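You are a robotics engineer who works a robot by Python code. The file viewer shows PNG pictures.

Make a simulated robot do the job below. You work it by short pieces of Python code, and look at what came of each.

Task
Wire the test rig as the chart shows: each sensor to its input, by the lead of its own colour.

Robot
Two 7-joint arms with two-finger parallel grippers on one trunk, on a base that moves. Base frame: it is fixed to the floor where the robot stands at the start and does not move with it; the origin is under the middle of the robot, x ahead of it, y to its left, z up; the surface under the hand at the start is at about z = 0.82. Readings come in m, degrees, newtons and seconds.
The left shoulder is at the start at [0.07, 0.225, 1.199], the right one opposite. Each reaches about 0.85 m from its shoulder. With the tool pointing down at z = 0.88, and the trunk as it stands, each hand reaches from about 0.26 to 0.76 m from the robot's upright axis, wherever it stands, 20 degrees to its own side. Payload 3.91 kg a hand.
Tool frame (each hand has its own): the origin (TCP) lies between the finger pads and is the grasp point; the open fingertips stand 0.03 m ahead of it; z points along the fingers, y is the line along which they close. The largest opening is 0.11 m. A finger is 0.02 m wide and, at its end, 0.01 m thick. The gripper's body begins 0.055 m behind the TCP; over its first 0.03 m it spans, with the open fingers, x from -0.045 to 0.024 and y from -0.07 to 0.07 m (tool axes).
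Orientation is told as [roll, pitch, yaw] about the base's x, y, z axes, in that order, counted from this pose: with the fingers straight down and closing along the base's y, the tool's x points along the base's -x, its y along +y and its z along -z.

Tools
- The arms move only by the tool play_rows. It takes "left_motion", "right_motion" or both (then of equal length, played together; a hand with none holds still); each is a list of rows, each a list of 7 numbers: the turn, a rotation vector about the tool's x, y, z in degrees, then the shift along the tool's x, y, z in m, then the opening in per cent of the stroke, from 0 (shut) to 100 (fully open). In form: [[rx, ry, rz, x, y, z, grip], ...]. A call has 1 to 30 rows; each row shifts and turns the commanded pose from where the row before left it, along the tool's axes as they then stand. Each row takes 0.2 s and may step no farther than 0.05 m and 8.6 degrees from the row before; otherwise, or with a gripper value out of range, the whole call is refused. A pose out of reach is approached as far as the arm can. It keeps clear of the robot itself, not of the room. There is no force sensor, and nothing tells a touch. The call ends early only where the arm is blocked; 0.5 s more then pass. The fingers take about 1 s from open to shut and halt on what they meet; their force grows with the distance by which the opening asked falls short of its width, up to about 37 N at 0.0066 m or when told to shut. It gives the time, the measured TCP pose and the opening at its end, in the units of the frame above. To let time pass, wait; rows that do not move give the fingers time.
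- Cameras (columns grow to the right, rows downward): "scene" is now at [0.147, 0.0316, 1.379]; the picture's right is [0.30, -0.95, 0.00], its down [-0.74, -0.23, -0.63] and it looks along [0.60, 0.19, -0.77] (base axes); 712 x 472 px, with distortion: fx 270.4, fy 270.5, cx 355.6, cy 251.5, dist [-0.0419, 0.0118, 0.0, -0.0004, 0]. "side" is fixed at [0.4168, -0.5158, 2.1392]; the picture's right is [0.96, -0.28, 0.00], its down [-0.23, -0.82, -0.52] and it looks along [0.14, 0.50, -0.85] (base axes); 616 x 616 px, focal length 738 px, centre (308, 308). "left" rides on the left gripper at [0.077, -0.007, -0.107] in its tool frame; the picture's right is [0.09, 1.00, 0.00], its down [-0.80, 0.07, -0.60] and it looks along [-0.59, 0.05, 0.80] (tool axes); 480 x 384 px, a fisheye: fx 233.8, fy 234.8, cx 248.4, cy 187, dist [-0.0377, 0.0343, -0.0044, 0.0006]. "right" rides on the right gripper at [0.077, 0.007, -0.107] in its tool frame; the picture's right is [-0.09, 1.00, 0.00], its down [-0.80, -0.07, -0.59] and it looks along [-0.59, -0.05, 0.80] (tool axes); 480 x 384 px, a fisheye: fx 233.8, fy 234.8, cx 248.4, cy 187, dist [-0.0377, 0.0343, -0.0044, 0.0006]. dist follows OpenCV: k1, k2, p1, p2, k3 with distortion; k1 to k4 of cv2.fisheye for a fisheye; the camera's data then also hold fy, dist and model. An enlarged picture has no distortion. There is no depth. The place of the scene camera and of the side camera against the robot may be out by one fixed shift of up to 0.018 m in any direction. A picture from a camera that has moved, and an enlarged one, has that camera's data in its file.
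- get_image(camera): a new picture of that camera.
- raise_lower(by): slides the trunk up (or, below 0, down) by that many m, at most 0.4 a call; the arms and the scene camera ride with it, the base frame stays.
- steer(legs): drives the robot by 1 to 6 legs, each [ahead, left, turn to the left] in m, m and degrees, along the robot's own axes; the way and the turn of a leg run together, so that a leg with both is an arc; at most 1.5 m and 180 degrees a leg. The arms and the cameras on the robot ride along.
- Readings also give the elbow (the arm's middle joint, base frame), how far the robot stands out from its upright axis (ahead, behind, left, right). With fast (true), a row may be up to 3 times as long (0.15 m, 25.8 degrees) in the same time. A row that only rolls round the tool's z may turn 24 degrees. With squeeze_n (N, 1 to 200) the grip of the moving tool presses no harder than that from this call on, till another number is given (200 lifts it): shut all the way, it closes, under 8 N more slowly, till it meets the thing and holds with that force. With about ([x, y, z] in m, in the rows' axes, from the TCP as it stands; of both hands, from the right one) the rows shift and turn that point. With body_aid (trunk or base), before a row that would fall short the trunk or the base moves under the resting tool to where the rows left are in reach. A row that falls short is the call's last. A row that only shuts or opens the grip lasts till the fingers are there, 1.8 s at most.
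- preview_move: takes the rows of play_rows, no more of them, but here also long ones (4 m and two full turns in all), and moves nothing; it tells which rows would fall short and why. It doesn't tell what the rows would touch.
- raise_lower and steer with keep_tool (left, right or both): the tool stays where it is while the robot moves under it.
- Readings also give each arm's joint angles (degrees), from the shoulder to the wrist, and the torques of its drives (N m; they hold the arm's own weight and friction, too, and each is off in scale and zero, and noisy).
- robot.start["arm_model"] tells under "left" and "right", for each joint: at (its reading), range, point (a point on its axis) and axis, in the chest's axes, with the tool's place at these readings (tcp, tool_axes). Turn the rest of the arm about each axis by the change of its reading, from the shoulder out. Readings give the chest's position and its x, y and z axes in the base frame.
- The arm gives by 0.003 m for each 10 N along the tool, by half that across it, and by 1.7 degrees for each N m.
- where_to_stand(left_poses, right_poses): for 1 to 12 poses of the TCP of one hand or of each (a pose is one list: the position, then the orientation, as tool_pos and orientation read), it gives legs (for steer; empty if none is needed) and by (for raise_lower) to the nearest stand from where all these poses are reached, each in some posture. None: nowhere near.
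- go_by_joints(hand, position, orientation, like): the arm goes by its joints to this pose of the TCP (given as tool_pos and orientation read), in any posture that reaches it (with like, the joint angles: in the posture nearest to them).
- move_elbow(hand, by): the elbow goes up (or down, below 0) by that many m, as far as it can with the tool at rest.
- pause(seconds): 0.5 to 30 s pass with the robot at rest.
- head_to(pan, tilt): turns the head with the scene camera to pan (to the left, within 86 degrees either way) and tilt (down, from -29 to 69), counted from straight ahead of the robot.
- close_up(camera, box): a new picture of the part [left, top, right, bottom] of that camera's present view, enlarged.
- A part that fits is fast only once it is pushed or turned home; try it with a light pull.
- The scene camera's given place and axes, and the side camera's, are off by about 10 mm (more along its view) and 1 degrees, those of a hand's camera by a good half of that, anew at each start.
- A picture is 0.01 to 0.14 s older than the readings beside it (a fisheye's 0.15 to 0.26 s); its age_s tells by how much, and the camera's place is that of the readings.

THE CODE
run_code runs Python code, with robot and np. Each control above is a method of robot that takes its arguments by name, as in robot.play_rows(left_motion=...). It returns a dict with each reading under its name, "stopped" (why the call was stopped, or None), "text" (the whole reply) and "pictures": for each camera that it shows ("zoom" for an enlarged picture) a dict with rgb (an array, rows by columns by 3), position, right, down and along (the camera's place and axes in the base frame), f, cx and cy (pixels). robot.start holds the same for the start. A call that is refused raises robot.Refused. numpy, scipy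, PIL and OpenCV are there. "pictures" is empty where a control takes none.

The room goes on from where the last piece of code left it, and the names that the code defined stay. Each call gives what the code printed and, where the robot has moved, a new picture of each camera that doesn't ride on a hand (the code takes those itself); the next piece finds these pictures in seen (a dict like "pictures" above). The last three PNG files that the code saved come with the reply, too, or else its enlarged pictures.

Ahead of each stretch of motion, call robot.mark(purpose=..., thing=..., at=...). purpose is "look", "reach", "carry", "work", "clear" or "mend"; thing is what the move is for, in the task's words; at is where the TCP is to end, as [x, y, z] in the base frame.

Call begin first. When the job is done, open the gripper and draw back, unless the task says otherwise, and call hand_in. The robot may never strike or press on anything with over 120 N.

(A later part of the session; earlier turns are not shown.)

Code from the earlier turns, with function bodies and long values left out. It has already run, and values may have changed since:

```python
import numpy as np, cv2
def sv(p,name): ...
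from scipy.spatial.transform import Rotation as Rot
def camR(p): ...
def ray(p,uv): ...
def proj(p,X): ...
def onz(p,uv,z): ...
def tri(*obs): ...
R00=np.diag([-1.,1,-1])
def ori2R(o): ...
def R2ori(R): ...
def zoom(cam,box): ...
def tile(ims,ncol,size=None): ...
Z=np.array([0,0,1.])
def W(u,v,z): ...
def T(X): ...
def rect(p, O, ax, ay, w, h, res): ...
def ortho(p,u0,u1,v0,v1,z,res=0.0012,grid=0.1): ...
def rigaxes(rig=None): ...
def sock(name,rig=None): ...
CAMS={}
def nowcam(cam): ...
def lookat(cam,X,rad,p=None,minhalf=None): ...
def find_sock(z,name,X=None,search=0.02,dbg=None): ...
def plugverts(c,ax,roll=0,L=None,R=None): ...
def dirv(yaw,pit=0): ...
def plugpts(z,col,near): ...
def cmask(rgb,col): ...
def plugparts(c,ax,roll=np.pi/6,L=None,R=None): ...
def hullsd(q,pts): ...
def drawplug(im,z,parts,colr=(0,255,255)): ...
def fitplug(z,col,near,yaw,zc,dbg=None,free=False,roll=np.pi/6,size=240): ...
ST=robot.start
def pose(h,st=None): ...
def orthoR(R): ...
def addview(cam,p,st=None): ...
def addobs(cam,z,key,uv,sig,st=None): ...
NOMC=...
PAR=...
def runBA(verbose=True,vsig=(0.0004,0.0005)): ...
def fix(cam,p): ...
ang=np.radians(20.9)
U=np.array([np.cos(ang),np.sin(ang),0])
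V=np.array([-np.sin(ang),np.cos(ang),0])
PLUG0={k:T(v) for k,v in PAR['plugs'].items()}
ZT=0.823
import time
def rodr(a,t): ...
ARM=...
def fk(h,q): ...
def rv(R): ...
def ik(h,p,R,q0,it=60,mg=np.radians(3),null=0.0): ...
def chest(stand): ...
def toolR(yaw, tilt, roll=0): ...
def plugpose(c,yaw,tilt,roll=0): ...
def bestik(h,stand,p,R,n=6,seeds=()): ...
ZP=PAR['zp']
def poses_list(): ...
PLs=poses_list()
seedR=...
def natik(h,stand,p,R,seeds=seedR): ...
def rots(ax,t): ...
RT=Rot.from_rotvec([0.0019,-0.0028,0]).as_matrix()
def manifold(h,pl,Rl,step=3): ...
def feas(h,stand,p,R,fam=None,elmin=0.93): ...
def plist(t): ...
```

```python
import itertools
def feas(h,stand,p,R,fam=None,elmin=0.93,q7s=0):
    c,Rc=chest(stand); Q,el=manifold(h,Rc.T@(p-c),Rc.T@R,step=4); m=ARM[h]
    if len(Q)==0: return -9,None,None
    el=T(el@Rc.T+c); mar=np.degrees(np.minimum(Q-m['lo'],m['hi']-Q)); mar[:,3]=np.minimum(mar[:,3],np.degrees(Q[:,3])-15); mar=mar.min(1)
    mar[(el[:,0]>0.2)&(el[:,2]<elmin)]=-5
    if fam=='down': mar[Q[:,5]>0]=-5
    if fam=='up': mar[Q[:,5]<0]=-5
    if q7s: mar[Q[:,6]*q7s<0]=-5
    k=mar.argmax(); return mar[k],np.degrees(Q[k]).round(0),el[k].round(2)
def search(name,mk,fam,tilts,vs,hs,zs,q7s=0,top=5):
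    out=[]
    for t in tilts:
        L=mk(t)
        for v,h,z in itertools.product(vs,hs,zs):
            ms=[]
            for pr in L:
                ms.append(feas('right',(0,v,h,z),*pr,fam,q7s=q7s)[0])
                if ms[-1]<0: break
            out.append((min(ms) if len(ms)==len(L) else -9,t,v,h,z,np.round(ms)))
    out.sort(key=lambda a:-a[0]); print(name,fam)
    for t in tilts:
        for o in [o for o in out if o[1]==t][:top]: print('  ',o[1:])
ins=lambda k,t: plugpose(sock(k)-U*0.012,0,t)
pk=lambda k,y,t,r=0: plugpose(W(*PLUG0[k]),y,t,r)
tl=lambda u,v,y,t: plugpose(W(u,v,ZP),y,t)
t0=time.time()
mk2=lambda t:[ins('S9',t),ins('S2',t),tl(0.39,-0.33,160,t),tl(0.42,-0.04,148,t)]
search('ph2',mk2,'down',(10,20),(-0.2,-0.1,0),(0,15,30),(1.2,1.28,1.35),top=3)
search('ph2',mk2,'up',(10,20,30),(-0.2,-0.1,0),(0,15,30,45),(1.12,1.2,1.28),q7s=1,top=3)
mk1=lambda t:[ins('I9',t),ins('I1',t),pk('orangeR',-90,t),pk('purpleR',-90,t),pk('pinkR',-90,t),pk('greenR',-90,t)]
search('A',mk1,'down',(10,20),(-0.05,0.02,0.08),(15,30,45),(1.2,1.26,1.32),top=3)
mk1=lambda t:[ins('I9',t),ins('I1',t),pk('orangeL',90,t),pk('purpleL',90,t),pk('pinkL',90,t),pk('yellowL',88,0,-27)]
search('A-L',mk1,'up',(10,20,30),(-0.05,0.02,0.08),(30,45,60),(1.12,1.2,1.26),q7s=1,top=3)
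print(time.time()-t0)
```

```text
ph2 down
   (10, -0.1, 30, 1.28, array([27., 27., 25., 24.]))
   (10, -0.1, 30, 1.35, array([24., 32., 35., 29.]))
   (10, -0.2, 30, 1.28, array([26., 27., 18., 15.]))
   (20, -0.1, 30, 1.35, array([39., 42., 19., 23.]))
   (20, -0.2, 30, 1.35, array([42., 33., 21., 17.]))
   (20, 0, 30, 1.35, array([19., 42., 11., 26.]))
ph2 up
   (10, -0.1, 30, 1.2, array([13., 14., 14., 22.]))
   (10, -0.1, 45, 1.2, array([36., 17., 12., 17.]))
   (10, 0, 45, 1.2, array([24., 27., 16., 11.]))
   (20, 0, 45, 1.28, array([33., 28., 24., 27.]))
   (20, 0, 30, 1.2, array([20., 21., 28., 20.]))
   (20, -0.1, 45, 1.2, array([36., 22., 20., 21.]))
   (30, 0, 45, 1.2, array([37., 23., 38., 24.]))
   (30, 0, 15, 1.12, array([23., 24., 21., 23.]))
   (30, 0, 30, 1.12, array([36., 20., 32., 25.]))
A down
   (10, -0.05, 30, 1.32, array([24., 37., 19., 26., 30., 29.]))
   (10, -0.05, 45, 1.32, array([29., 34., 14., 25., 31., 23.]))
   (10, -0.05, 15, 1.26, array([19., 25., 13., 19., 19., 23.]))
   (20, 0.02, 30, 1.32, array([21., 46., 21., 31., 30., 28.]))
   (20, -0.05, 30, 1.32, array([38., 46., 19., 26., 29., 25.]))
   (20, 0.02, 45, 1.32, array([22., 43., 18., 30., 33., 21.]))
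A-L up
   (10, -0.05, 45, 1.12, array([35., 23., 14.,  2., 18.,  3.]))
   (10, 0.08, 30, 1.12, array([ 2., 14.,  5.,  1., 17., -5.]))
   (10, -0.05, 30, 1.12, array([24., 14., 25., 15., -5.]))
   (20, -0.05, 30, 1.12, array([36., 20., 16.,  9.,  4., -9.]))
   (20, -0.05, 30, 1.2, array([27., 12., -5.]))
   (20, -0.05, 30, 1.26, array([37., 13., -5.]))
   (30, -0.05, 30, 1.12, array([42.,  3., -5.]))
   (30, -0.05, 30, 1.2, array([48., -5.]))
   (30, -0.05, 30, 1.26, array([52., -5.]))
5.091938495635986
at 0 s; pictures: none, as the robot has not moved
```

```python
LOG=[]
def upd(r):
    global ST
    ST=r; LOG.append({k:v for k,v in r.items() if k not in('pictures',)})
    if r.get('stopped'): print('STOPPED',r['stopped'])
    return r
robot.mark(purpose='look',thing='the room on the left, before turning the base',at=ST['right_tool_pos'])
r=upd(robot.head_to(pan=86,tilt=25)); print(r['text'])
for c in ('left','right'): print(robot.get_image(camera=c)['pictures'][c]['position'],CAMS[c]['position'])
```

```text
t: 1.8
left_tool_pos: [0.3211, 0.4002, 1.2047]
left_orientation: [-0.2, 0.2, 0.1]
left_grip_width: 0.11
left_joint angles: [16.9, 144.5, 0.7, 114.9, -83.9, 56.3, 109.8]
left_joint torques: [4.35, 7.87, 4.61, -4.74, -0.01, -0.04, 0.01]
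left_elbow: [0.0176, 0.3986, 1.4388]
right_tool_pos: [0.4423, 0.0375, 1.2354]
right_orientation: [-0.1, 0.1, 0.2]
right_grip_width: 0.11
right_joint angles: [150.1, -5.2, -118.3, 73.2, -83.8, 66.1, 155.6]
right_joint torques: [11.84, 5.76, 2.7, -6.11, -0.04, 0.13, 0.01]
right_elbow: [0.2272, -0.1774, 1.4507]
trunk travel left (down, up): [-0.694, 0.246]
robot x, y, heading: [-0.0019, 0.0029, 0.2]
stands out: [0.491, 0.265, 0.476, 0.283]
chest position: [0.0031, 0.0021, 1.1981]
chest axes: [[1.0, 0.0, -0.0028], [0.0, 1.0, -0.0019], [0.0028, 0.0019, 1.0]]
head pan, tilt: [85.9, 25.0]
[0.2441 0.3917 1.31  ] [0.2442 0.3917 1.3098]
[0.3645 0.0455 1.3429] [0.3645 0.0454 1.3427]
at 2 s; pictures: scene, side
```

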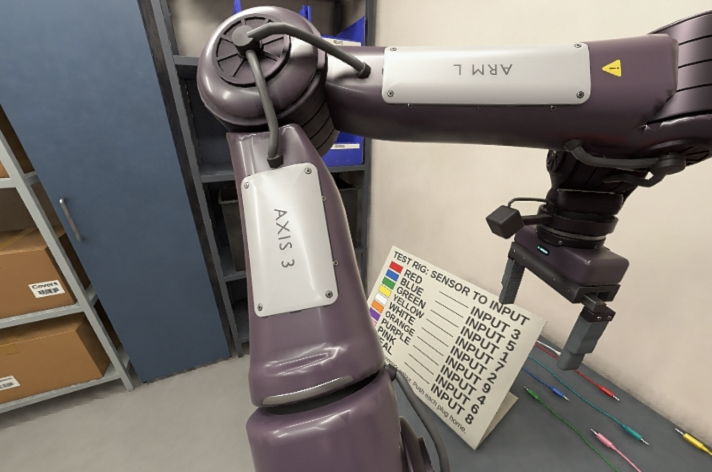

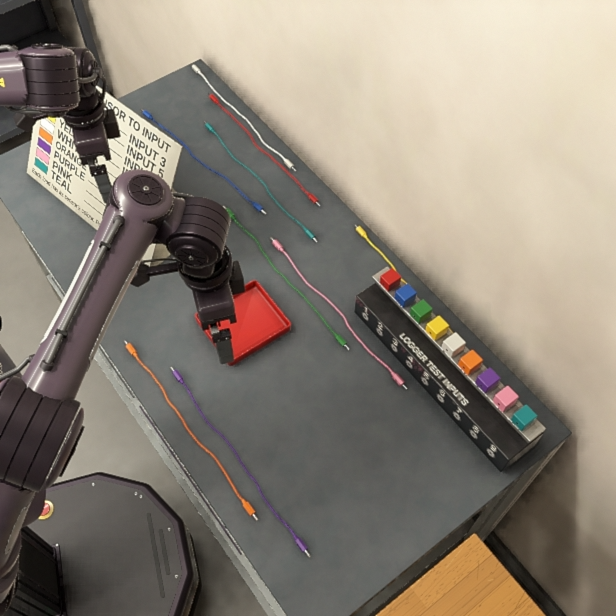

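```python
S1f=fix('scene',nowcam('scene'))
print('floor pts',T(onz(S1f,[(0,425),(131,390),(235,356)],0)))
a=zoom('scene',[360,235,560,455]); b=zoom('scene',[470,130,650,380]); sv(tile([a,b],2),'a.png')
p,R=pose('left'); bf=fix('scene',b); im=b['rgb'].copy()
def box(x0,x1,y0,y1,z0,z1): return np.array([[x,y,z] for x in(x0,x1) for y in(y0,y1) for z in(z0,z1)])
def drawbox(im,z,B,c):
    q=proj(z,B)
    for i in range(8):
        for j in (1,2,4):
            if not i&j: cv2.line(im,tuple(int(a) for a in q[i]),tuple(int(a) for a in q[i|j]),c,1)
drawbox(im,bf,p+box(-0.024,0.024,-0.07,0.07,-0.085,-0.055)@R.T,(0,255,0)); drawbox(im,bf,p+box(-0.01,0.01,-0.067,-0.057,-0.055,0.03)@R.T,(255,0,0)); sv(cv2.resize(im,None,fx=2,fy=2),'b.png')
stand0=(0,0,-20.9,1.31); standA=(0,0,40,1.31)
pg=plugpose(W(*PLUG0['orangeR'])+Z*0.08+V*0.02,-90,20)
for s in [stand0,(0,0,0,1.31),(0,0,20,1.31),standA]: print(s,feas('right',s,*pg,'down'))
q0=np.radians(ST['right_joint angles'])
for s in (stand0,standA):
    q1=np.radians(feas('right',s,*pg,'down')[1]); c,Rc=chest(s)
    print(s); print(np.array([np.r_[T(c+Rc@fk('right',q0+(q1-q0)*t)[0]),T(c+Rc@fk('right',q0+(q1-q0)*t)[2][3])] for t in np.linspace(0,1,9)]).round(2))
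```

```text
floor pts [[-1.1804  1.6502  0.    ]
 [-0.6195  1.6078  0.    ]
 [-0.0407  1.6287  0.    ]]
(0, 0, -20.9, 1.31) (np.float64(12.765595275314366), array([ 101.,    5., -128.,  102.,  -71.,   -1., -107.]), array([ 0.26, -0.35,  1.36]))
(0, 0, 0, 1.31) (np.float64(11.432746004099297), array([ 105.,   30., -136.,  120.,  -71.,   -8.,  -95.]), array([ 0.33, -0.36,  1.37]))
(0, 0, 20, 1.31) (np.float64(7.126873186237587), array([-59., 135.,  16., 134., -58., -14., -87.]), array([ 0.4 , -0.32,  1.41]))
(0, 0, 40, 1.31) (np.float64(3.4787292049376157), array([  68.,  105., -111.,  141.,  -78.,  -33., -103.]), array([ 0.34, -0.4 ,  1.33]))
(0, 0, -20.9, 1.31)
[[ 0.42 -0.12  1.35  0.14 -0.25  1.56]
 [ 0.43 -0.15  1.3   0.17 -0.27  1.55]
 [ 0.44 -0.18  1.24  0.19 -0.28  1.53]
 [ 0.44 -0.2   1.19  0.2  -0.3   1.5 ]
 [ 0.43 -0.22  1.13  0.22 -0.31  1.48]
 [ 0.42 -0.23  1.08  0.23 -0.32  1.45]
 [ 0.4  -0.24  1.02  0.24 -0.33  1.42]
 [ 0.37 -0.24  0.98  0.25 -0.34  1.39]
 [ 0.34 -0.23  0.93  0.25 -0.35  1.36]]
(0, 0, 40, 1.31)
[[ 0.31  0.3   1.35  0.29  0.    1.56]
 [ 0.39  0.27  1.29  0.37 -0.02  1.53]
 [ 0.44  0.22  1.21  0.43 -0.06  1.48]
 [ 0.47  0.16  1.13  0.47 -0.11  1.43]
 [ 0.48  0.09  1.05  0.49 -0.17  1.37]
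 [ 0.46  0.01  0.98  0.48 -0.24  1.32]
 [ 0.43 -0.07  0.94  0.45 -0.3   1.3 ]
 [ 0.39 -0.16  0.92  0.4  -0.35  1.3 ]
 [ 0.34 -0.23  0.93  0.34 -0.39  1.32]]
at 2 s; pictures: a.png, b.png
```

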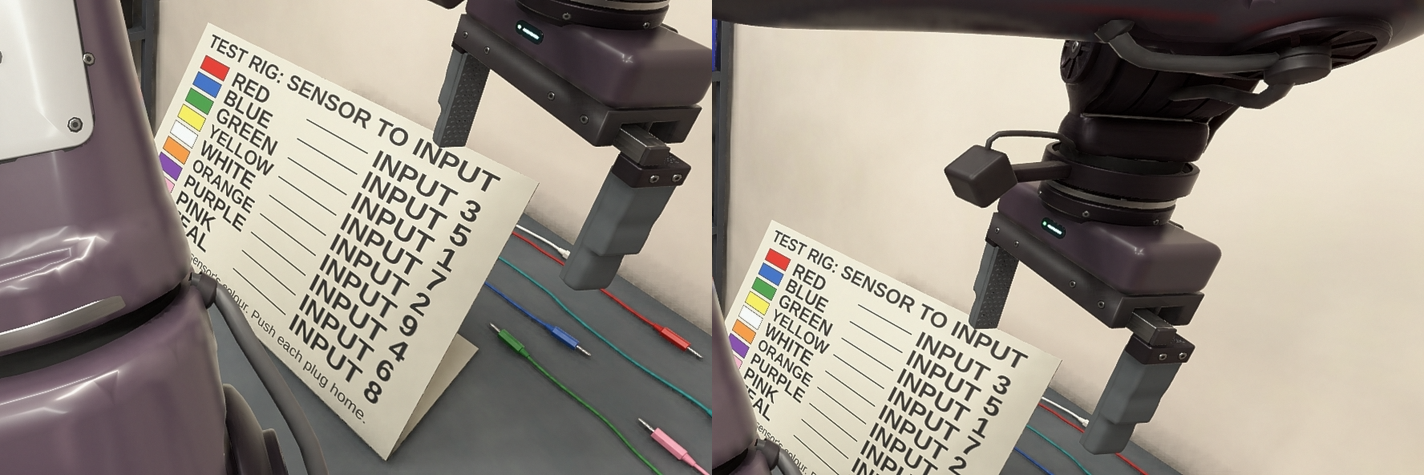

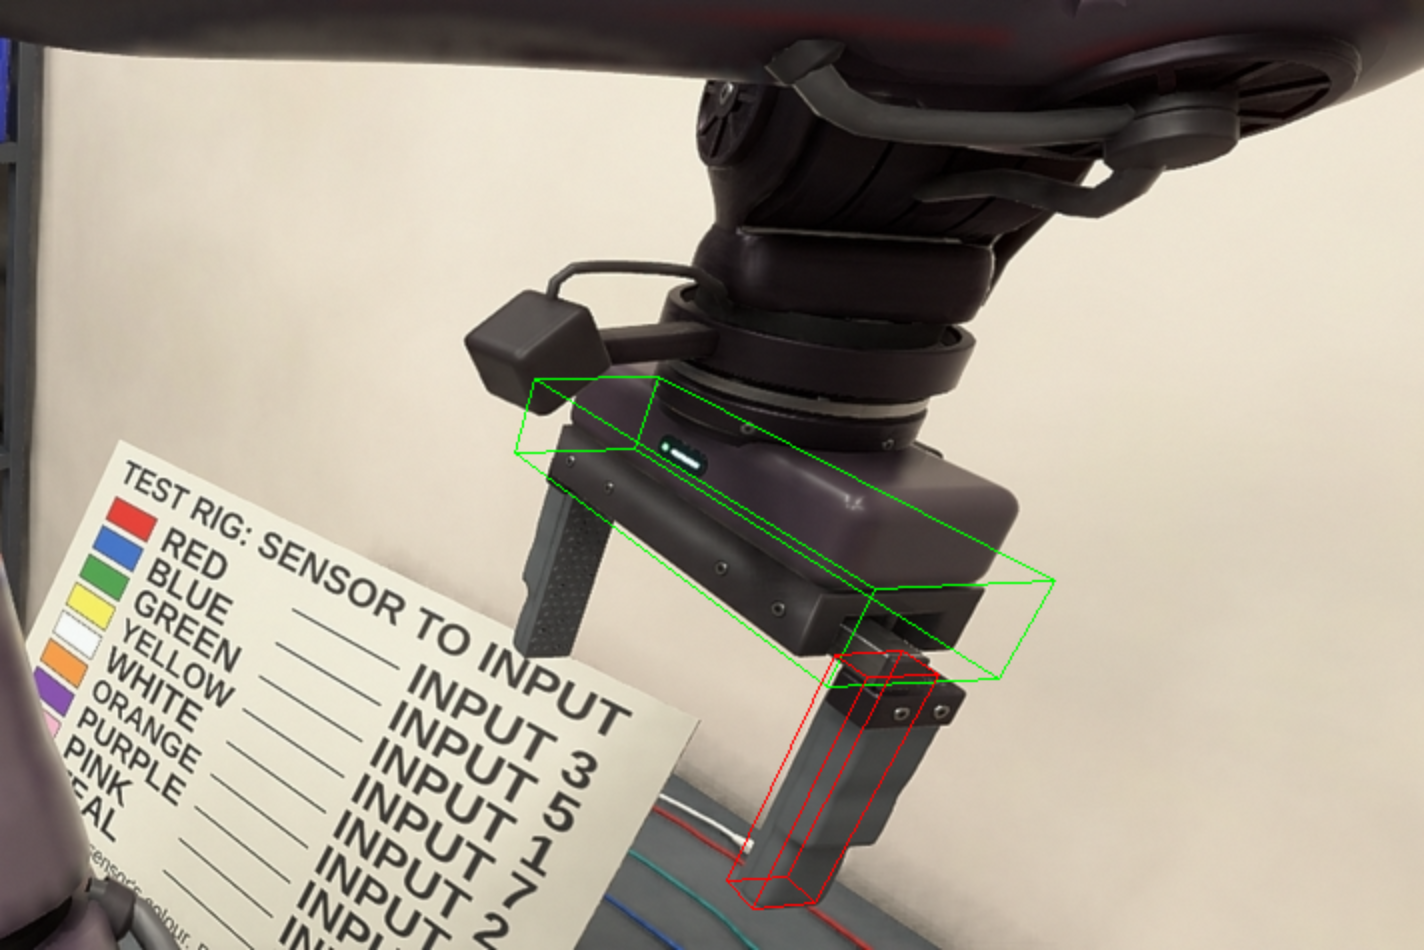

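```python
def show(stand,items):
    print(stand)
    for n,(p,R),fam,q7s in items:
        m,q,el=feas('right',stand,p,R,fam,q7s=q7s); print('   %-9s %4.0f'%(n,m),q,el)
t=20
for st in [(0,0,40,1.31),(0,0.05,40,1.28),(0,0.05,25,1.28)]:
    show(st,[(k,pk(k,-90,t),'down',1) for k in('orangeR','purpleR','pinkR','greenR')]+[(k,pk(k,90,t),None,0) for k in('orangeL','purpleL','pinkL','greenL')]+[(k,ins(k,t),'down',0) for k in('I1','I6','I9')])
for st in [(0,0.12,50,1.2),(0,0.25,50,1.2)]:
    show(st,[('teal',pk('tealR',-90,10),'down',1),('blue',pk('blueR',-82,10),'down',1),('red',pk('redR',-90,0,15),'down',1),('white',pk('whiteR',-90,0,22),'down',1),('yellow',pk('yellowL',88,0,-27),'down',0)]+[(k,ins(k,tt),'down',0) for k,tt in(('I8',10),('I5',10),('I7',0),('I3',0),('I2',0))])
```

```text
(0, 0, 40, 1.31)
   orangeR     15 [-51.   5.  13. 127.  63. -87.  61.] [ 0.05 -0.3   1.11]
   purpleR     15 [-28.  -8.  72. 114. -67. -84. 129.] [ 0.08 -0.2   1.04]
   pinkR       31 [ 27.  27.  17.  47.  53. -84.  49.] [ 0.39 -0.15  1.08]
   greenR      20 [ 28.  22.  -4.  53.  64. -95.  57.] [ 0.38 -0.12  1.07]
   orangeL     27 [ 18.  50. -54. 117. -55. -42.  69.] [ 0.4  -0.25  1.12]
   purpleL     23 [-24.  48.  -5. 121. -60. -37.  45.] [ 0.29 -0.34  1.12]
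   pinkL       21 [ 46.   5.  31.  36.  -2. -75. -75.] [ 0.39 -0.01  1.11]
   greenL      -9 None None
   I1          42 [ 12.  23.  29.  76. -39. -73.  49.] [ 0.33 -0.18  1.05]
   I6          43 [  9.  28.  61.  65. -41. -71.  17.] [ 0.34 -0.22  1.06]
   I9          32 [ 21.  37.  78.  47.   1. -71. -43.] [ 0.39 -0.23  1.1 ]
(0, 0.05, 40, 1.28)
   orangeR     15 [-49.  -3.  27. 129.  67. -89.  41.] [ 0.03 -0.21  1.07]
   purpleR     18 [-26.  -5.  57. 114.  66. -89.   9.] [ 0.1  -0.15  1.  ]
   pinkR       28 [ 24.  31.  20.  50.  56. -87.  41.] [ 0.39 -0.13  1.06]
   greenR      14 [  14.   25.   16.   73.    1. -101.  105.] [ 0.35 -0.13  1.02]
   orangeL     18 [ -5.  51. -27. 126. -64. -44.  65.] [ 0.35 -0.25  1.08]
   purpleL     16 [-41.  51.  13. 128. -63. -31.  45.] [ 0.27 -0.33  1.13]
   pinkL       32 [ 40.   9.  35.  48. -32. -82. -51.] [0.39 0.01 1.07]
   greenL      23 [ 47.   1.  22.  38. -12. -75. -55.] [0.38 0.06 1.09]
   I1          37 [ 12.  21.  40.  79. -47. -78.  45.] [ 0.33 -0.13  1.01]
   I6          40 [ 11.  32.  69.  62. -44. -75.  13.] [ 0.35 -0.18  1.04]
   I9          23 [ 21.  46.  81.  38.   2. -72. -47.] [ 0.4  -0.21  1.1 ]
(0, 0.05, 25, 1.28)
   orangeR     17 [-45.  26.   6. 127.  62. -97.  65.] [ 0.05 -0.32  1.08]
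   purpleR     24 [-30.   1.  42. 118.  17. -91.  61.] [ 0.04 -0.2   1.01]
   pinkR       28 [ 38.  24.   1.  43.  30. -87.  69.] [ 0.38 -0.16  1.08]
   greenR      22 [ 41.  14. -16.  43.  60. -93.  57.] [ 0.37 -0.1   1.07]
   orangeL     26 [ 48.  47. -82. 118. -57. -33.  77.] [ 0.39 -0.25  1.14]
   purpleL     23 [ 19.  65. -49. 121. -58. -26.  57.] [ 0.32 -0.34  1.15]
   pinkL       -4 [ 62.   0.  23.  11.   2. -67. -79.] [ 0.41 -0.02  1.16]
   greenL      -9 None None
   I1          41 [ 26.  21.  12.  67. -42. -74.  49.] [ 0.33 -0.17  1.04]
   I6          42 [ 25.  28.  42.  57. -36. -73.  13.] [ 0.33 -0.22  1.05]
   I9          18 [ 38.  39.  54.  33.   0. -69. -39.] [ 0.38 -0.25  1.11]
(0, 0.12, 50, 1.2)
   teal        19 [ 50.  34.  18.  34. -42. -96. 145.] [0.48 0.07 1.06]
   blue        19 [ 55.  23.   9.  34. -41. -96. 149.] [0.46 0.13 1.06]
   red         16 [ 54.  28.  12.  31.  -2. -76. 113.] [0.47 0.1  1.06]
   white       -9 None None
   yellow      38 [ 34.  31.  30.  53.   1. -71. -79.] [0.44 0.04 1.  ]
   I8          -9 None None
   I5          22 [  9.  50.  90.  49. -62. -93.  21.] [ 0.42 -0.11  1.03]
   I7          -9 None None
   I3           9 [  15.   39.   65.   65.    2. -106.  -23.] [ 0.41 -0.05  0.99]
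   I2           7 [  17.   35.   62.   70.   -3. -108.  -15.] [ 0.41 -0.03  0.98]
(0, 0.25, 50, 1.2)
   teal        19 [ 45.  36.  12.  36.  63. -96.  41.] [0.47 0.18 1.04]
   blue         9 [  31.   25.   19.   66.    2. -106.  101.] [0.42 0.19 0.98]
   red         33 [ 38.  33.  30.  48. -12. -82. 109.] [0.45 0.17 1.02]
   white       22 [ 49.  28.  12.  37.  -1. -71. 113.] [0.46 0.22 1.04]
   yellow      39 [ 29.  34.  48.  54.  -0. -70. -95.] [0.44 0.14 1.  ]
   I8          -9 None None
   I5          -1 [ -1.  71.  98.  14.   0. -77. -43.] [ 0.44 -0.03  1.12]
   I7          -9 None None
   I3          20 [ 15.  58.  70.  36.  21. -95. -51.] [0.45 0.02 1.06]
   I2          19 [ 11.  59.  82.  34. -57. -96.  21.] [0.44 0.01 1.07]
at 2 s; pictures: none, as the robot has not moved
```

```python
from scipy.spatial.transform import Slerp
def toolcam(p,h='right',corr=False):
    # tool pose that goes with a hand picture's given camera place
    p=p.get('raw',p); Rt=orthoR(camR(p)).T@NOMC[h][1]; return p['position']-Rt@NOMC[h][0],Rt
def dense(wps,rad=0.05):
    # wps: list of (pos,R); corners rounded, orientation blended the same way
    n=len(wps); P=np.array([w[0] for w in wps]); Ls=np.linalg.norm(np.diff(P,axis=0),axis=1)
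    rad=np.broadcast_to(rad,(n,)); sl=Slerp(np.arange(n),Rot.from_matrix([w[1] for w in wps]))
    pts=[];par=[]
    def lin(s): return np.array([np.interp(s,np.arange(n),P[:,k]) for k in range(3)]).T
    a=0
    for i in range(1,n):
        if i<n-1:
            f0=min(0.5,rad[i]/max(Ls[i-1],1e-6)); f1=min(0.5,rad[i]/max(Ls[i],1e-6))
        else: f0=0
        s=np.linspace(a,i-f0,40); pts.append(lin(s)); par.append(s)
        if i<n-1:
            t=np.linspace(0,1,30)[:,None]; A,B,C=lin(np.array([i-f0,i,i+f1]))
            pts.append((1-t)**2*A+2*t*(1-t)*B+t*t*C); par.append((((1-t)**2)*(i-f0)+2*t*(1-t)*i+t*t*(i+f1))[:,0]); a=i+f1
    par=np.clip(np.concatenate(par),0,n-1); return np.concatenate(pts),par,sl
def sample(wps,rad=0.05,v=0.042,w=7.5,ein=2,eout=3,nmin=1):
    P,par,sl=dense(wps,rad); Rs=sl(par)
    ds=np.linalg.norm(np.diff(P,axis=0),axis=1); da=np.degrees((Rs[:-1].inv()*Rs[1:]).magnitude())
    c=np.r_[0,np.cumsum(np.maximum(ds/v,da/w)+1e-9)]
    n=max(nmin,1)
    while True:
        k=np.arange(n); wt=np.minimum(1,np.minimum((k+1)/(ein+1),(n-k)/(eout+1)))
        if wt.sum()>=c[-1]-1e-6: break
        n+=1
    s=np.cumsum(wt)/wt.sum()*c[-1]
    pp=np.array([np.interp(s,c,P[:,k]) for k in range(3)]).T; ps=np.interp(s,c,par)
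    return list(zip(pp,sl(ps).as_matrix())),ps
CMD={}; GRIP={'right':100}
def torows(h,poses,grips):
    p,R=CMD[h]; rows=[]
    for (q,Q),g in zip(poses,grips):
        rows.append([*np.degrees(rv(R.T@Q)),*(R.T@(q-p)),float(g)]); p,R=q,Q
    return [[float(a) for a in r] for r in rows]
def plan(wps,h='right',grip=None,gat=0,**kw):
    poses,ps=sample([CMD[h]]+list(wps),**kw)
    grips=[GRIP[h] if (grip is None or s<gat) else grip for s in ps]
    return poses,grips
def prev(poses,grips,h='right'):
    r=robot.preview_move(**{h+'_motion':torows(h,poses,grips)[:30]}); return r['text']
def report(h='right'):
    p,R=pose(h); c=nowcam(h); pc,Rc=toolcam(c,h)
    print('t',ST['t'],'tcp',T(p),'grip',ST[h+'_grip_width'],'read-cmd',(T(p-CMD[h][0])*1000).round(1),'cam-cmd',(T(pc-CMD[h][0])*1000).round(1),'rot',np.degrees(T(rv(Rc@CMD[h][1].T))).round(2))
    print('  q',ST[h+'_joint angles'],'el',T(ST[h+'_elbow']).round(2),'chest z',ST['chest position'][2],'tq',ST[h+'_joint torques'])
def play(poses,grips,h='right',check=True,**kw):
    assert len(poses)<=30,len(poses)
    if check:
        t=prev(poses,grips,h)
        if 'short' in t and 'would fall short' in t: print('PREVIEW',t); raise RuntimeError('falls short')
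    r=upd(robot.play_rows(**{h+'_motion':torows(h,poses,grips)},**kw)); CMD[h]=poses[-1]; GRIP[h]=grips[-1]
    extra=[l for l in r['text'].split('\n') if not any(l.startswith(k) for k in('t:','left_','right_','trunk t','robot x','stands','chest','head'))]
    if extra: print(extra)
    report(h); return r
def move(wps,h='right',grip=None,gat=0,play_kw={},**kw):
    return play(*plan(wps,h,grip,gat,**kw),h=h,**play_kw)
def mark(purpose,thing,at): robot.mark(purpose=purpose,thing=thing,at=[float(a) for a in at])
pgP=plugpose(W(*PLUG0['purpleL'])+Z*0.05-V*0.018,90.5,20)
mark('reach','purple lead',pgP[0])
upd(robot.raise_lower(by=0.10))
r=upd(robot.steer(legs=[[0,0,64]])); print(r['text'])
upd(robot.head_to(pan=-65,tilt=47))
CMD['right']=toolcam(nowcam('right')); report()
po,gr=plan([(pgP[0]+Z*0.15,pgP[1]),pgP],grip=28,rad=0.1); print(len(po),prev(po,gr))
```

```text
t: 7.0
left_tool_pos: [-0.2224, 0.4612, 1.3043]
left_orientation: [-0.1, 0.1, 65.0]
left_grip_width: 0.11
left_joint angles: [16.8, 144.5, 0.6, 114.9, -83.7, 56.2, 109.9]
left_joint torques: [5.44, 7.58, 4.4, -4.65, -0.11, -0.11, 0.0]
left_elbow: [-0.3525, 0.1856, 1.5351]
right_tool_pos: [0.1544, 0.4176, 1.3364]
right_orientation: [-0.1, 0.0, 65.0]
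right_grip_width: 0.11
right_joint angles: [150.0, -5.2, -118.3, 73.2, -83.9, 66.0, 155.6]
right_joint torques: [11.38, 5.44, 3.25, -6.13, -0.05, 0.14, 0.04]
right_elbow: [0.2595, 0.1297, 1.5503]
trunk travel left (down, up): [-0.794, 0.146]
robot x, y, heading: [-0.001, 0.0016, 65.0]
stands out: [0.492, 0.265, 0.475, 0.283]
chest position: [0.0013, 0.005, 1.2979]
chest axes: [[0.4243, 0.9055, -0.003], [-0.9055, 0.4243, -0.0016], [-0.0002, 0.0034, 1.0]]
head pan, tilt: [85.9, 25.0]
t 9.7 tcp [0.2928 0.3352 1.3349] grip 0.11 read-cmd [ 1.2 -0.3 -0.4] cam-cmd [0. 0. 0.] rot [0. 0. 0.]
  q [150.0, -5.2, -118.2, 73.2, -83.9, 66.0, 155.6] el [0.29 0.03 1.55] chest z 1.2979 tq [11.7, 6.01, 3.07, -6.25, -0.15, 0.04, -0.02]
17 right hand would fall short: row 9, 10, 11, 12, 13, 14, 15, 16 (row 9: joint 4, 5 at its end (1 is at the shoulder); short by 0.027 m and 3.0 degrees; another posture of the arm reaches the last pose; with body_aid the robot looks for a place from which the rows are in reach)
at 10 s; pictures: scene, side
```

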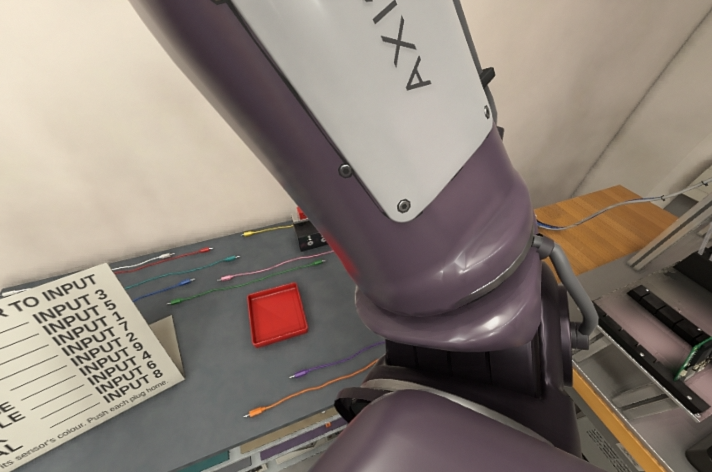

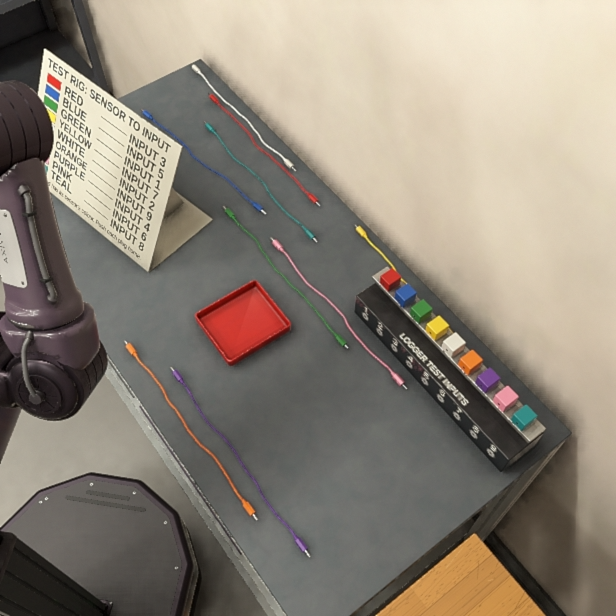

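```python
STILL={k:True for k in PLUG0}; PYAW={k:(90 if k[-1]=='L' else -90) for k in PLUG0}; PYAW.update(blueR=-82.5,orangeL=91.3,orangeR=-89,yellowL=86.7)
FILLED=set()
def fzoom(cam,X,rad,**kw):
    # close-up round X, with corrected camera data
    pf=fix(cam,CAMS[cam]); d=np.array(X)-pf['position']
    if d@pf['along']<0.35*np.linalg.norm(d): return None
    c=proj(pf,X); H,Wd=pf['rgb'].shape[:2]
    if not(6<c[0]<Wd-6 and 6<c[1]<H-6): return None
    z=lookat(cam,X,rad,p=pf,**kw); return None if z is None else fix(cam,z)
def hidden(cam,X,h='right'):
    if cam!=h: return False
    pf=fix(cam,CAMS[cam]); p,R=toolcam(pf,h); o=R.T@(pf['position']-p); e=R.T@(np.array(X)-p); P=o+np.linspace(0,1,400)[:,None]*(e-o); w=ST[h+'_grip_width']/2
    a=(np.abs(P[:,0])<0.027)&(np.abs(P[:,1])<0.065)&(P[:,2]<-0.052)
    b=(np.abs(P[:,0])<0.013)&(np.abs(P[:,1])>w-0.002)&(np.abs(P[:,1])<w+0.019)&(P[:,2]<0.033)
    return bool((a|b).any())
def observe(cam,socks=True,plugs=True,dbg=None,search=0.006,maxd=9):
    nowcam(cam); n=0; pf=fix(cam,CAMS[cam])
    if socks:
        for nme in ['%s%d'%(a,k) for a in 'IS' for k in range(1,10)]:
            X=sock(nme); d=X-pf['position']
            if nme in FILLED or hidden(cam,X) or d@U<0.25*np.linalg.norm(d) or np.linalg.norm(d)>maxd: continue
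            z=fzoom(cam,X,0.025)
            if z is None: continue
            dd=[]; uv,sc=find_sock(z,nme,search=search,dbg=dd)
            if sc>0.8:
                addobs(cam,z['raw'],nme,uv,0.0004 if cam!='side' else 0.0002); n+=1
                if dbg is not None: dbg+=dd
    if plugs:
        for k in PLUG0:
            X=PAR['plugs'][k]; ax=dirv(np.radians(PYAW[k])+ang)
            if not STILL[k] or np.linalg.norm(X-pf['position'])>maxd or any(hidden(cam,X+ax*s) for s in(-0.02,0,0.014)): continue
            z=fzoom(cam,X,0.04)
            if z is None: continue
            dd=[]
            try: r=fitplug(z,k[:-1],X,np.radians(PYAW[k])+ang,PAR['zp'],dd,size=161)
            except Exception as e: r=None
            if r is not None and r[3]<0.25 and np.linalg.norm(r[0]-X)<0.01:
                addobs(cam,z['raw'],'p:'+k,proj(z,r[0]),max(0.0008,0.0003/np.linalg.norm(X-pf['position'])) if cam!='side' else 0.0004); n+=1
                if dbg is not None: dbg+=dd
    return n
dbg=[]; print(observe('right',dbg=dbg),observe('scene',dbg=dbg)); sv(tile(dbg,9),'a.png'); runBA()
def stand_now():
    c=T(np.array(ST['chest position'])); return (c[0],c[1],ST['robot x, y, heading'][2]-np.degrees(ang),c[2])
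st=stand_now(); print(st)
pgP=plugpose(PAR['plugs']['purpleL']+Z*0.06-V*0.022,90.5,20)
m,q1,el=feas('right',st,*pgP,'down'); print(m,q1,el)
q0=np.radians(ST['right_joint angles']); c,Rc=chest(st)
print(np.array([np.r_[T(c+Rc@fk('right',q0+(np.radians(q1)-q0)*t)[0]),T(c+Rc@fk('right',q0+(np.radians(q1)-q0)*t)[2][3])] for t in np.linspace(0,1,9)]).round(2))
print(feas('right',st,*pgP,'up'))
for mid in [(0.36,0.2,1.0),(0.42,0.15,1.05),(0.45,0.1,1.1)]:
    po,gr=plan([(W(*mid),toolR(75,10)),pgP],grip=28,rad=0.15); print(mid,len(po),prev(po,gr))
```

```text
18 8
scene rot [ 0.96 -0.81  0.38] t [-4.1 -6.9 21.1] sd [0.09 0.08 0.07] [3.2 6.2 6.8]
side rot [0.26 0.06 0.05] t [ 1.3 -1.8  9.6] sd [0.08 0.12 0.08] [3.2 2.3 2.4]
left rot [ 0.44  0.15 -0.07] t [-1.2  1.7  3.7] sd [0.1  0.09 0.07] [0.3 0.9 1.3]
right rot [-0.22 -0.53  0.53] t [-1.1  2.7  9.6] sd [0.06 0.07 0.06] [0.3 0.9 1.3]
shift [ 0.0033  0.0034 -0.0041] sd [0.0027 0.0033 0.0087]
rig [0.8011 0.0173 0.8523 0.3662 0.0399 0.0818 0.0449] sd [0.0015 0.0008 0.0018 0.0014 0.0002 0.0003 0.0001]
zp [0.8288] sd [0.0018]
fin [0.0003 0.0296 0.0016 0.0098] sd [0.0007 0.001  0.0004 0.0001]
rig uvz [ 0.7546 -0.2696  0.8523] 20.983405426200488 rms 0.461979401214489 worst [('scene', ('f', 'right', 1, -1, 0.11), np.float64(1.7)), ('side', 'p:greenR', np.float64(1.5)), ('right', ('f', 'right', 1, -1, 0.11), np.float64(1.1)), ('right', 'S5', np.float64(1.0)), ('left', 'p:greenR', np.float64(1.0)), ('side', 'p:redR', np.float64(1.0))]
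(np.float64(0.00258880022355509), np.float64(0.004256537724785381), np.float64(44.1), np.float64(1.2979))
8.066249669629794 [-44.  53.  21. 136. -69. -29.  57.] [ 0.3  -0.36  1.16]
[[ 0.29  0.33  1.34  0.29  0.03  1.55]
 [ 0.24  0.33  1.23  0.38  0.06  1.47]
 [ 0.18  0.32  1.18  0.44  0.07  1.36]
 [ 0.17  0.32  1.16  0.46  0.04  1.24]
 [ 0.2   0.31  1.13  0.45 -0.03  1.14]
 [ 0.25  0.29  1.08  0.41 -0.12  1.08]
 [ 0.31  0.22  1.    0.36 -0.22  1.06]
 [ 0.36  0.12  0.94  0.32 -0.3   1.09]
 [ 0.39  0.    0.91  0.3  -0.36  1.16]]
(np.float64(-5.0), array([ -29.,   -7.,    7.,  136.,   69., -105., -123.]), array([ 0.09, -0.17,  1.03]))
(0.36, 0.2, 1.0) 17 every row is in reach
(0.42, 0.15, 1.05) 16 every row is in reach
(0.45, 0.1, 1.1) 17 every row is in reach
at 10 s; pictures: scene, side, a.png
```

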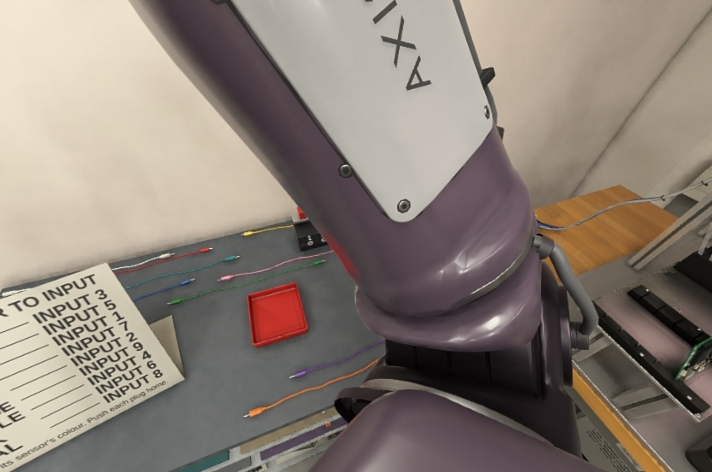

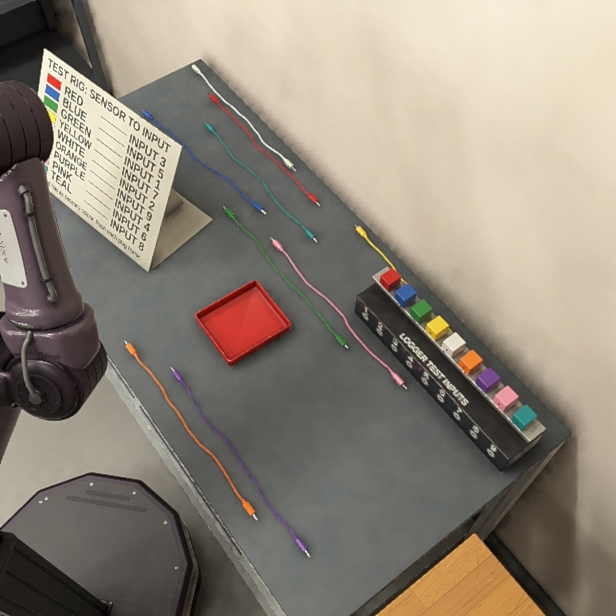

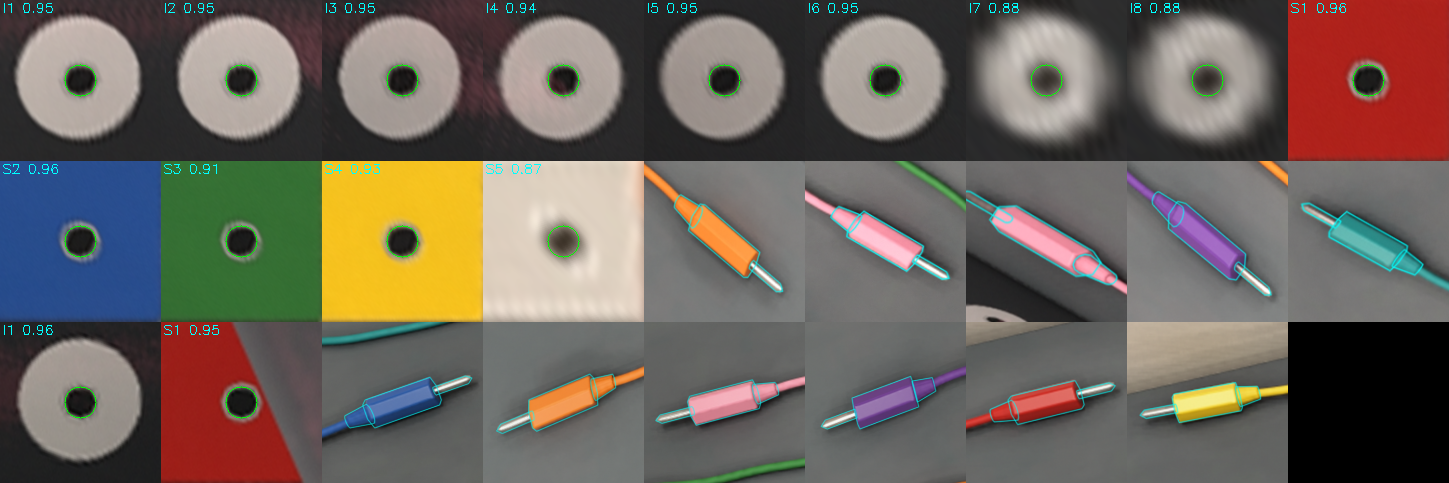

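```python
pgP=plugpose(PAR['plugs']['purpleR']+Z*0.07+V*0.025,-90,20)
c,Rc=chest(st); Q,el=manifold('right',Rc.T@(pgP[0]-c),Rc.T@pgP[1],step=8)
for q,e in zip(np.degrees(Q).round(0),T(el@Rc.T+c).round(2)): print(q,e)
def jpath(q1):
    q0=np.radians(ST['right_joint angles']); o=[]
    for t in np.linspace(0,1,11):
        x,R,Ps,_=fk('right',q0+(np.radians(q1)-q0)*t); o.append(np.r_[T(c+Rc@x),T(c+Rc@Ps[5]),T(c+Rc@Ps[3])])
    print(np.array(o).round(2))
k=np.argmin(np.abs(np.degrees(Q[:,4]))+1000*(Q[:,5]>0)); print(np.degrees(Q[k])); jpath(np.degrees(Q[k]))
```

```text
[ 168.   52.  106.  132.  -17.  -17. -123.] [ 0.41 -0.26  1.46]
[ 142.   46.  117.  133.   -1.  -16. -115.] [ 0.46 -0.19  1.45]
[ 121.   36.  122.  132.   15.  -17. -107.] [ 0.49 -0.11  1.41]
[102.  26. 123. 132.  32. -20. -99.] [ 0.5  -0.04  1.34]
[ 85.  15. 120. 131.  49. -24. -91.] [0.48 0.02 1.26]
[ 65.   5. 112. 129.  68. -31. -83.] [0.43 0.04 1.17]
[ -53.    8.   37.  128.   83. -105.   29.] [ 0.08 -0.31  1.11]
[ -46.   -3.   45.  130.   60. -100.   37.] [ 0.06 -0.25  1.08]
[-41. -10.  52. 131.  42. -98.  45.] [ 0.05 -0.21  1.06]
[-36. -15.  58. 132.  25. -96.  53.] [ 0.05 -0.18  1.05]
[-30. -19.  66. 132.   9. -96.  61.] [ 0.05 -0.15  1.04]
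[-24. -21.  73. 132.  -7. -96.  69.] [ 0.07 -0.12  1.03]
[-17. -22.  81. 132. -24. -96.  77.] [ 0.09 -0.1   1.02]
[-10. -21.  90. 131. -40. -97.  85.] [ 0.11 -0.08  1.02]
[  -1.  -19.   99.  130.  -58. -100.   93.] [ 0.15 -0.06  1.01]
[  11.  -14.  110.  128.  -80. -104.  101.] [ 0.21 -0.04  1.01]
[  81.  139. -117.  129.  -70.  -32. -147.] [ 0.2  -0.41  1.32]
[  51.  129. -107.  131.  -51.  -24. -139.] [ 0.28 -0.39  1.4 ]
[  19.  125.  -91.  132.  -34.  -20. -131.] [ 0.35 -0.33  1.45]
[ -12.  128.  -74.  132.  -17.  -17. -123.] [ 0.41 -0.26  1.46]
[ -38.  134.  -63.  133.   -1.  -16. -115.] [ 0.46 -0.19  1.45]
[ -59.  144.  -58.  132.   15.  -17. -107.] [ 0.49 -0.11  1.41]
[ 141.5728   45.6577  116.9341  132.5264   -0.7751  -16.3223 -115.    ]
[[ 0.29  0.33  1.34  0.29  0.33  1.53  0.29  0.03  1.55]
 [ 0.17  0.34  1.39  0.19  0.3   1.57  0.31  0.01  1.55]
 [ 0.04  0.3   1.48  0.11  0.22  1.64  0.32 -0.01  1.56]
 [-0.05  0.18  1.59  0.07  0.08  1.7   0.34 -0.04  1.56]
 [-0.09 -0.    1.69  0.07 -0.08  1.73  0.36 -0.06  1.55]
 [-0.07 -0.22  1.71  0.12 -0.25  1.7   0.38 -0.09  1.54]
 [ 0.01 -0.44  1.64  0.19 -0.38  1.61  0.4  -0.11  1.53]
 [ 0.12 -0.58  1.48  0.27 -0.45  1.48  0.42 -0.14  1.51]
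 [ 0.24 -0.61  1.27  0.33 -0.45  1.32  0.44 -0.16  1.49]
 [ 0.33 -0.52  1.06  0.37 -0.39  1.19  0.45 -0.17  1.47]
 [ 0.39 -0.34  0.92  0.39 -0.27  1.1   0.46 -0.19  1.45]]
at 10 s; pictures: none, as the robot has not moved
```

```python
FTIP=0.0298
def grasp_pose(c,yaw,tilt,roll=0,clear=0.0007,back=0.002):
    # fingertip centre sits 'back' behind the plug's centre, lowest finger corner 'clear' above the table
    R=toolR(yaw,tilt,roll); ax=dirv(np.radians(yaw)+ang); c=np.array(c)
    low=0.01*abs(R[2,0])+0.0155*abs(R[2,1])
    tip=c-ax*back; dz=(ZT+clear+low)-c[2]
    up=R[:,2]-ax*(R[:,2]@ax); up/=up[2]
    return tip+up*dz-R[:,2]*FTIP,R
ZT=PAR['zp']-0.006
g=grasp_pose(PAR['plugs']['purpleL'],90,20); pre=(g[0]-g[1][:,2]*0.035,g[1])
mark('reach','purple lead',g[0])
r=move([(W(0.42,0.15,1.05),toolR(75,10)),(g[0]-g[1][:,2]*0.075+V*0.02,g[1]),pre],grip=23,rad=0.1)
dbg=[]; print(observe('right',dbg=dbg,maxd=0.5)); sv(tile(dbg,9),'a.png'); sv(cv2.resize(CAMS['right']['rgb'],None,fx=2,fy=2,interpolation=cv2.INTER_CUBIC),'b.png')
```

```text
["right joints allow a turn about the tool's z of: [100.0, -230.0]"]
t 14.2 tcp [0.3874 0.0085 0.8887] grip 0.025 read-cmd [ 1.2 -2.3  0.9] cam-cmd [ 1.7 -0.5 -0.5] rot [-0.04 -0.11  0.07]
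  q [83.9, 92.6, -129.7, 133.3, -31.9, -22.5, 65.2] el [ 0.42 -0.33  1.29] chest z 1.3008 tq [4.5, 1.14, 5.15, 4.8, 0.53, 0.14, 0.03]
1
at 14 s; pictures: scene, side, a.png, b.png
```

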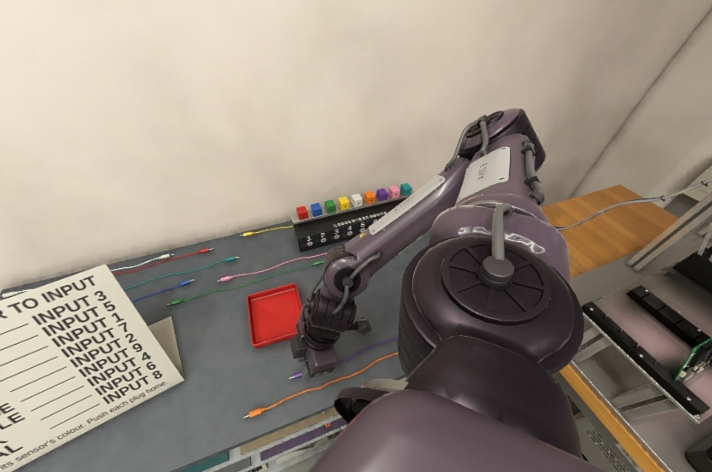

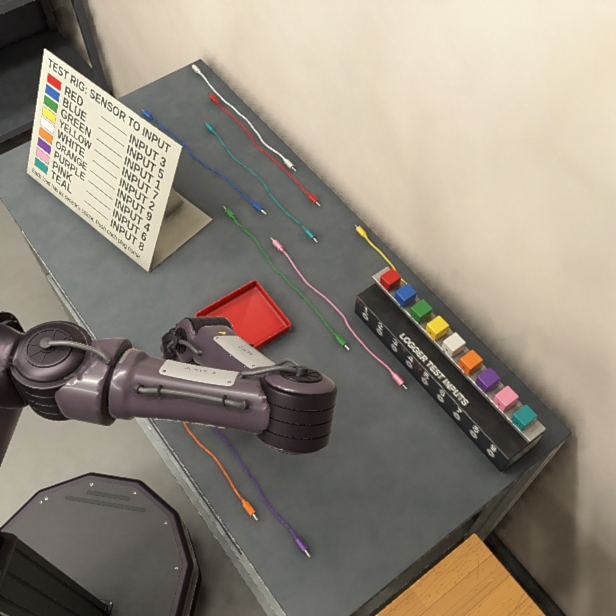

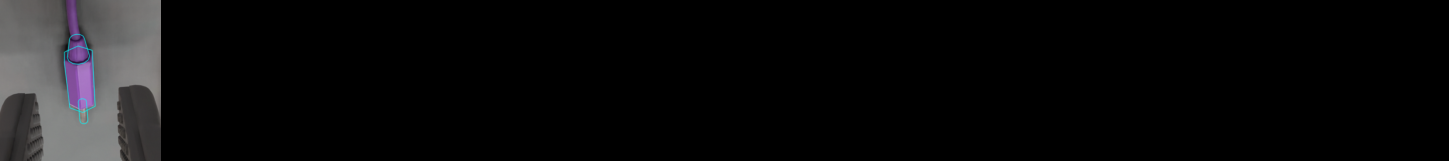

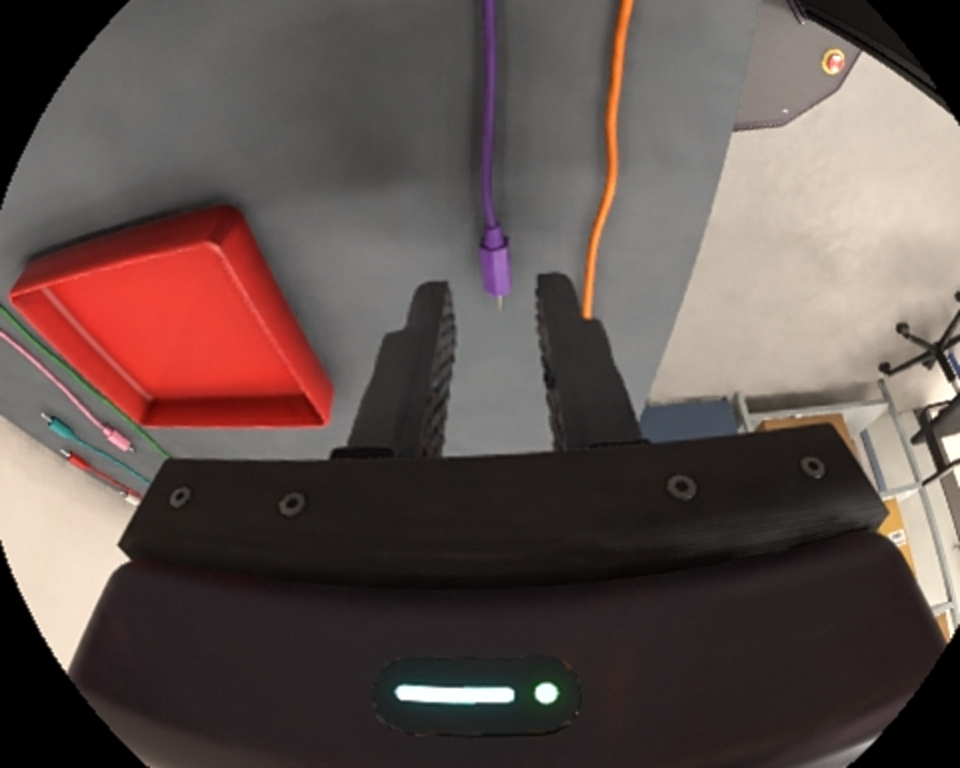

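```python
def tp(pt,h='right'):
    p,R=toolcam(CAMS[h],h); return p+R@np.array(pt)
def ann(z,pts,scale=2,col=(255,0,0),rad=2):
    im=cv2.resize(z['rgb'],None,fx=scale,fy=scale,interpolation=cv2.INTER_CUBIC)
    if len(pts):
        for q in np.atleast_2d(proj(z,pts)): cv2.circle(im,tuple(int(round((a+0.5)*scale-0.5)) for a in q),rad,col,-1)
    return im
zf1=fzoom('right',tp([0,0,0.035]),0.028); w=ST['right_grip_width']; f=PAR['fin']
sv(ann(zf1,[tp([f[0]+a*f[3],s*(w/2+f[2]),f[1]]) for a in(1,-1) for s in(1,-1)]),'a.png')
runBA()
```

```text
scene rot [ 0.95 -0.82  0.37] t [-4.1 -6.8 21.4] sd [0.09 0.08 0.07] [3.2 6.2 6.8]
side rot [0.26 0.04 0.05] t [ 2.3 -1.6  8.3] sd [0.08 0.12 0.08] [3.2 2.3 2.2]
left rot [ 0.46  0.11 -0.08] t [-1.3  2.   4.7] sd [0.1  0.09 0.07] [0.3 0.9 1.1]
right rot [-0.2  -0.5   0.52] t [-0.9  3.  10.5] sd [0.06 0.07 0.06] [0.2 0.9 1. ]
shift [ 0.004   0.0034 -0.0042] sd [0.0026 0.0033 0.0088]
rig [0.8032 0.0171 0.8509 0.3661 0.04   0.082  0.045 ] sd [0.0008 0.0008 0.0012 0.0014 0.0002 0.0002 0.0001]
zp [0.8272] sd [0.0011]
fin [-0.0003  0.0297  0.0014  0.0097] sd [0.0006 0.001  0.0004 0.0001]
rig uvz [ 0.7565 -0.2705  0.8509] 20.973781039852184 rms 0.47036835793735954 worst [('scene', ('f', 'right', 1, -1, 0.11), np.float64(1.7)), ('side', 'p:greenR', np.float64(1.5)), ('right', ('f', 'right', 1, -1, 0.11), np.float64(1.1)), ('right', 'S5', np.float64(1.1)), ('left', ('f', 'left', 1, -1, 0.11), np.float64(1.0)), ('left', 'p:greenR', np.float64(1.0))]
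at 14 s; pictures: a.png
```

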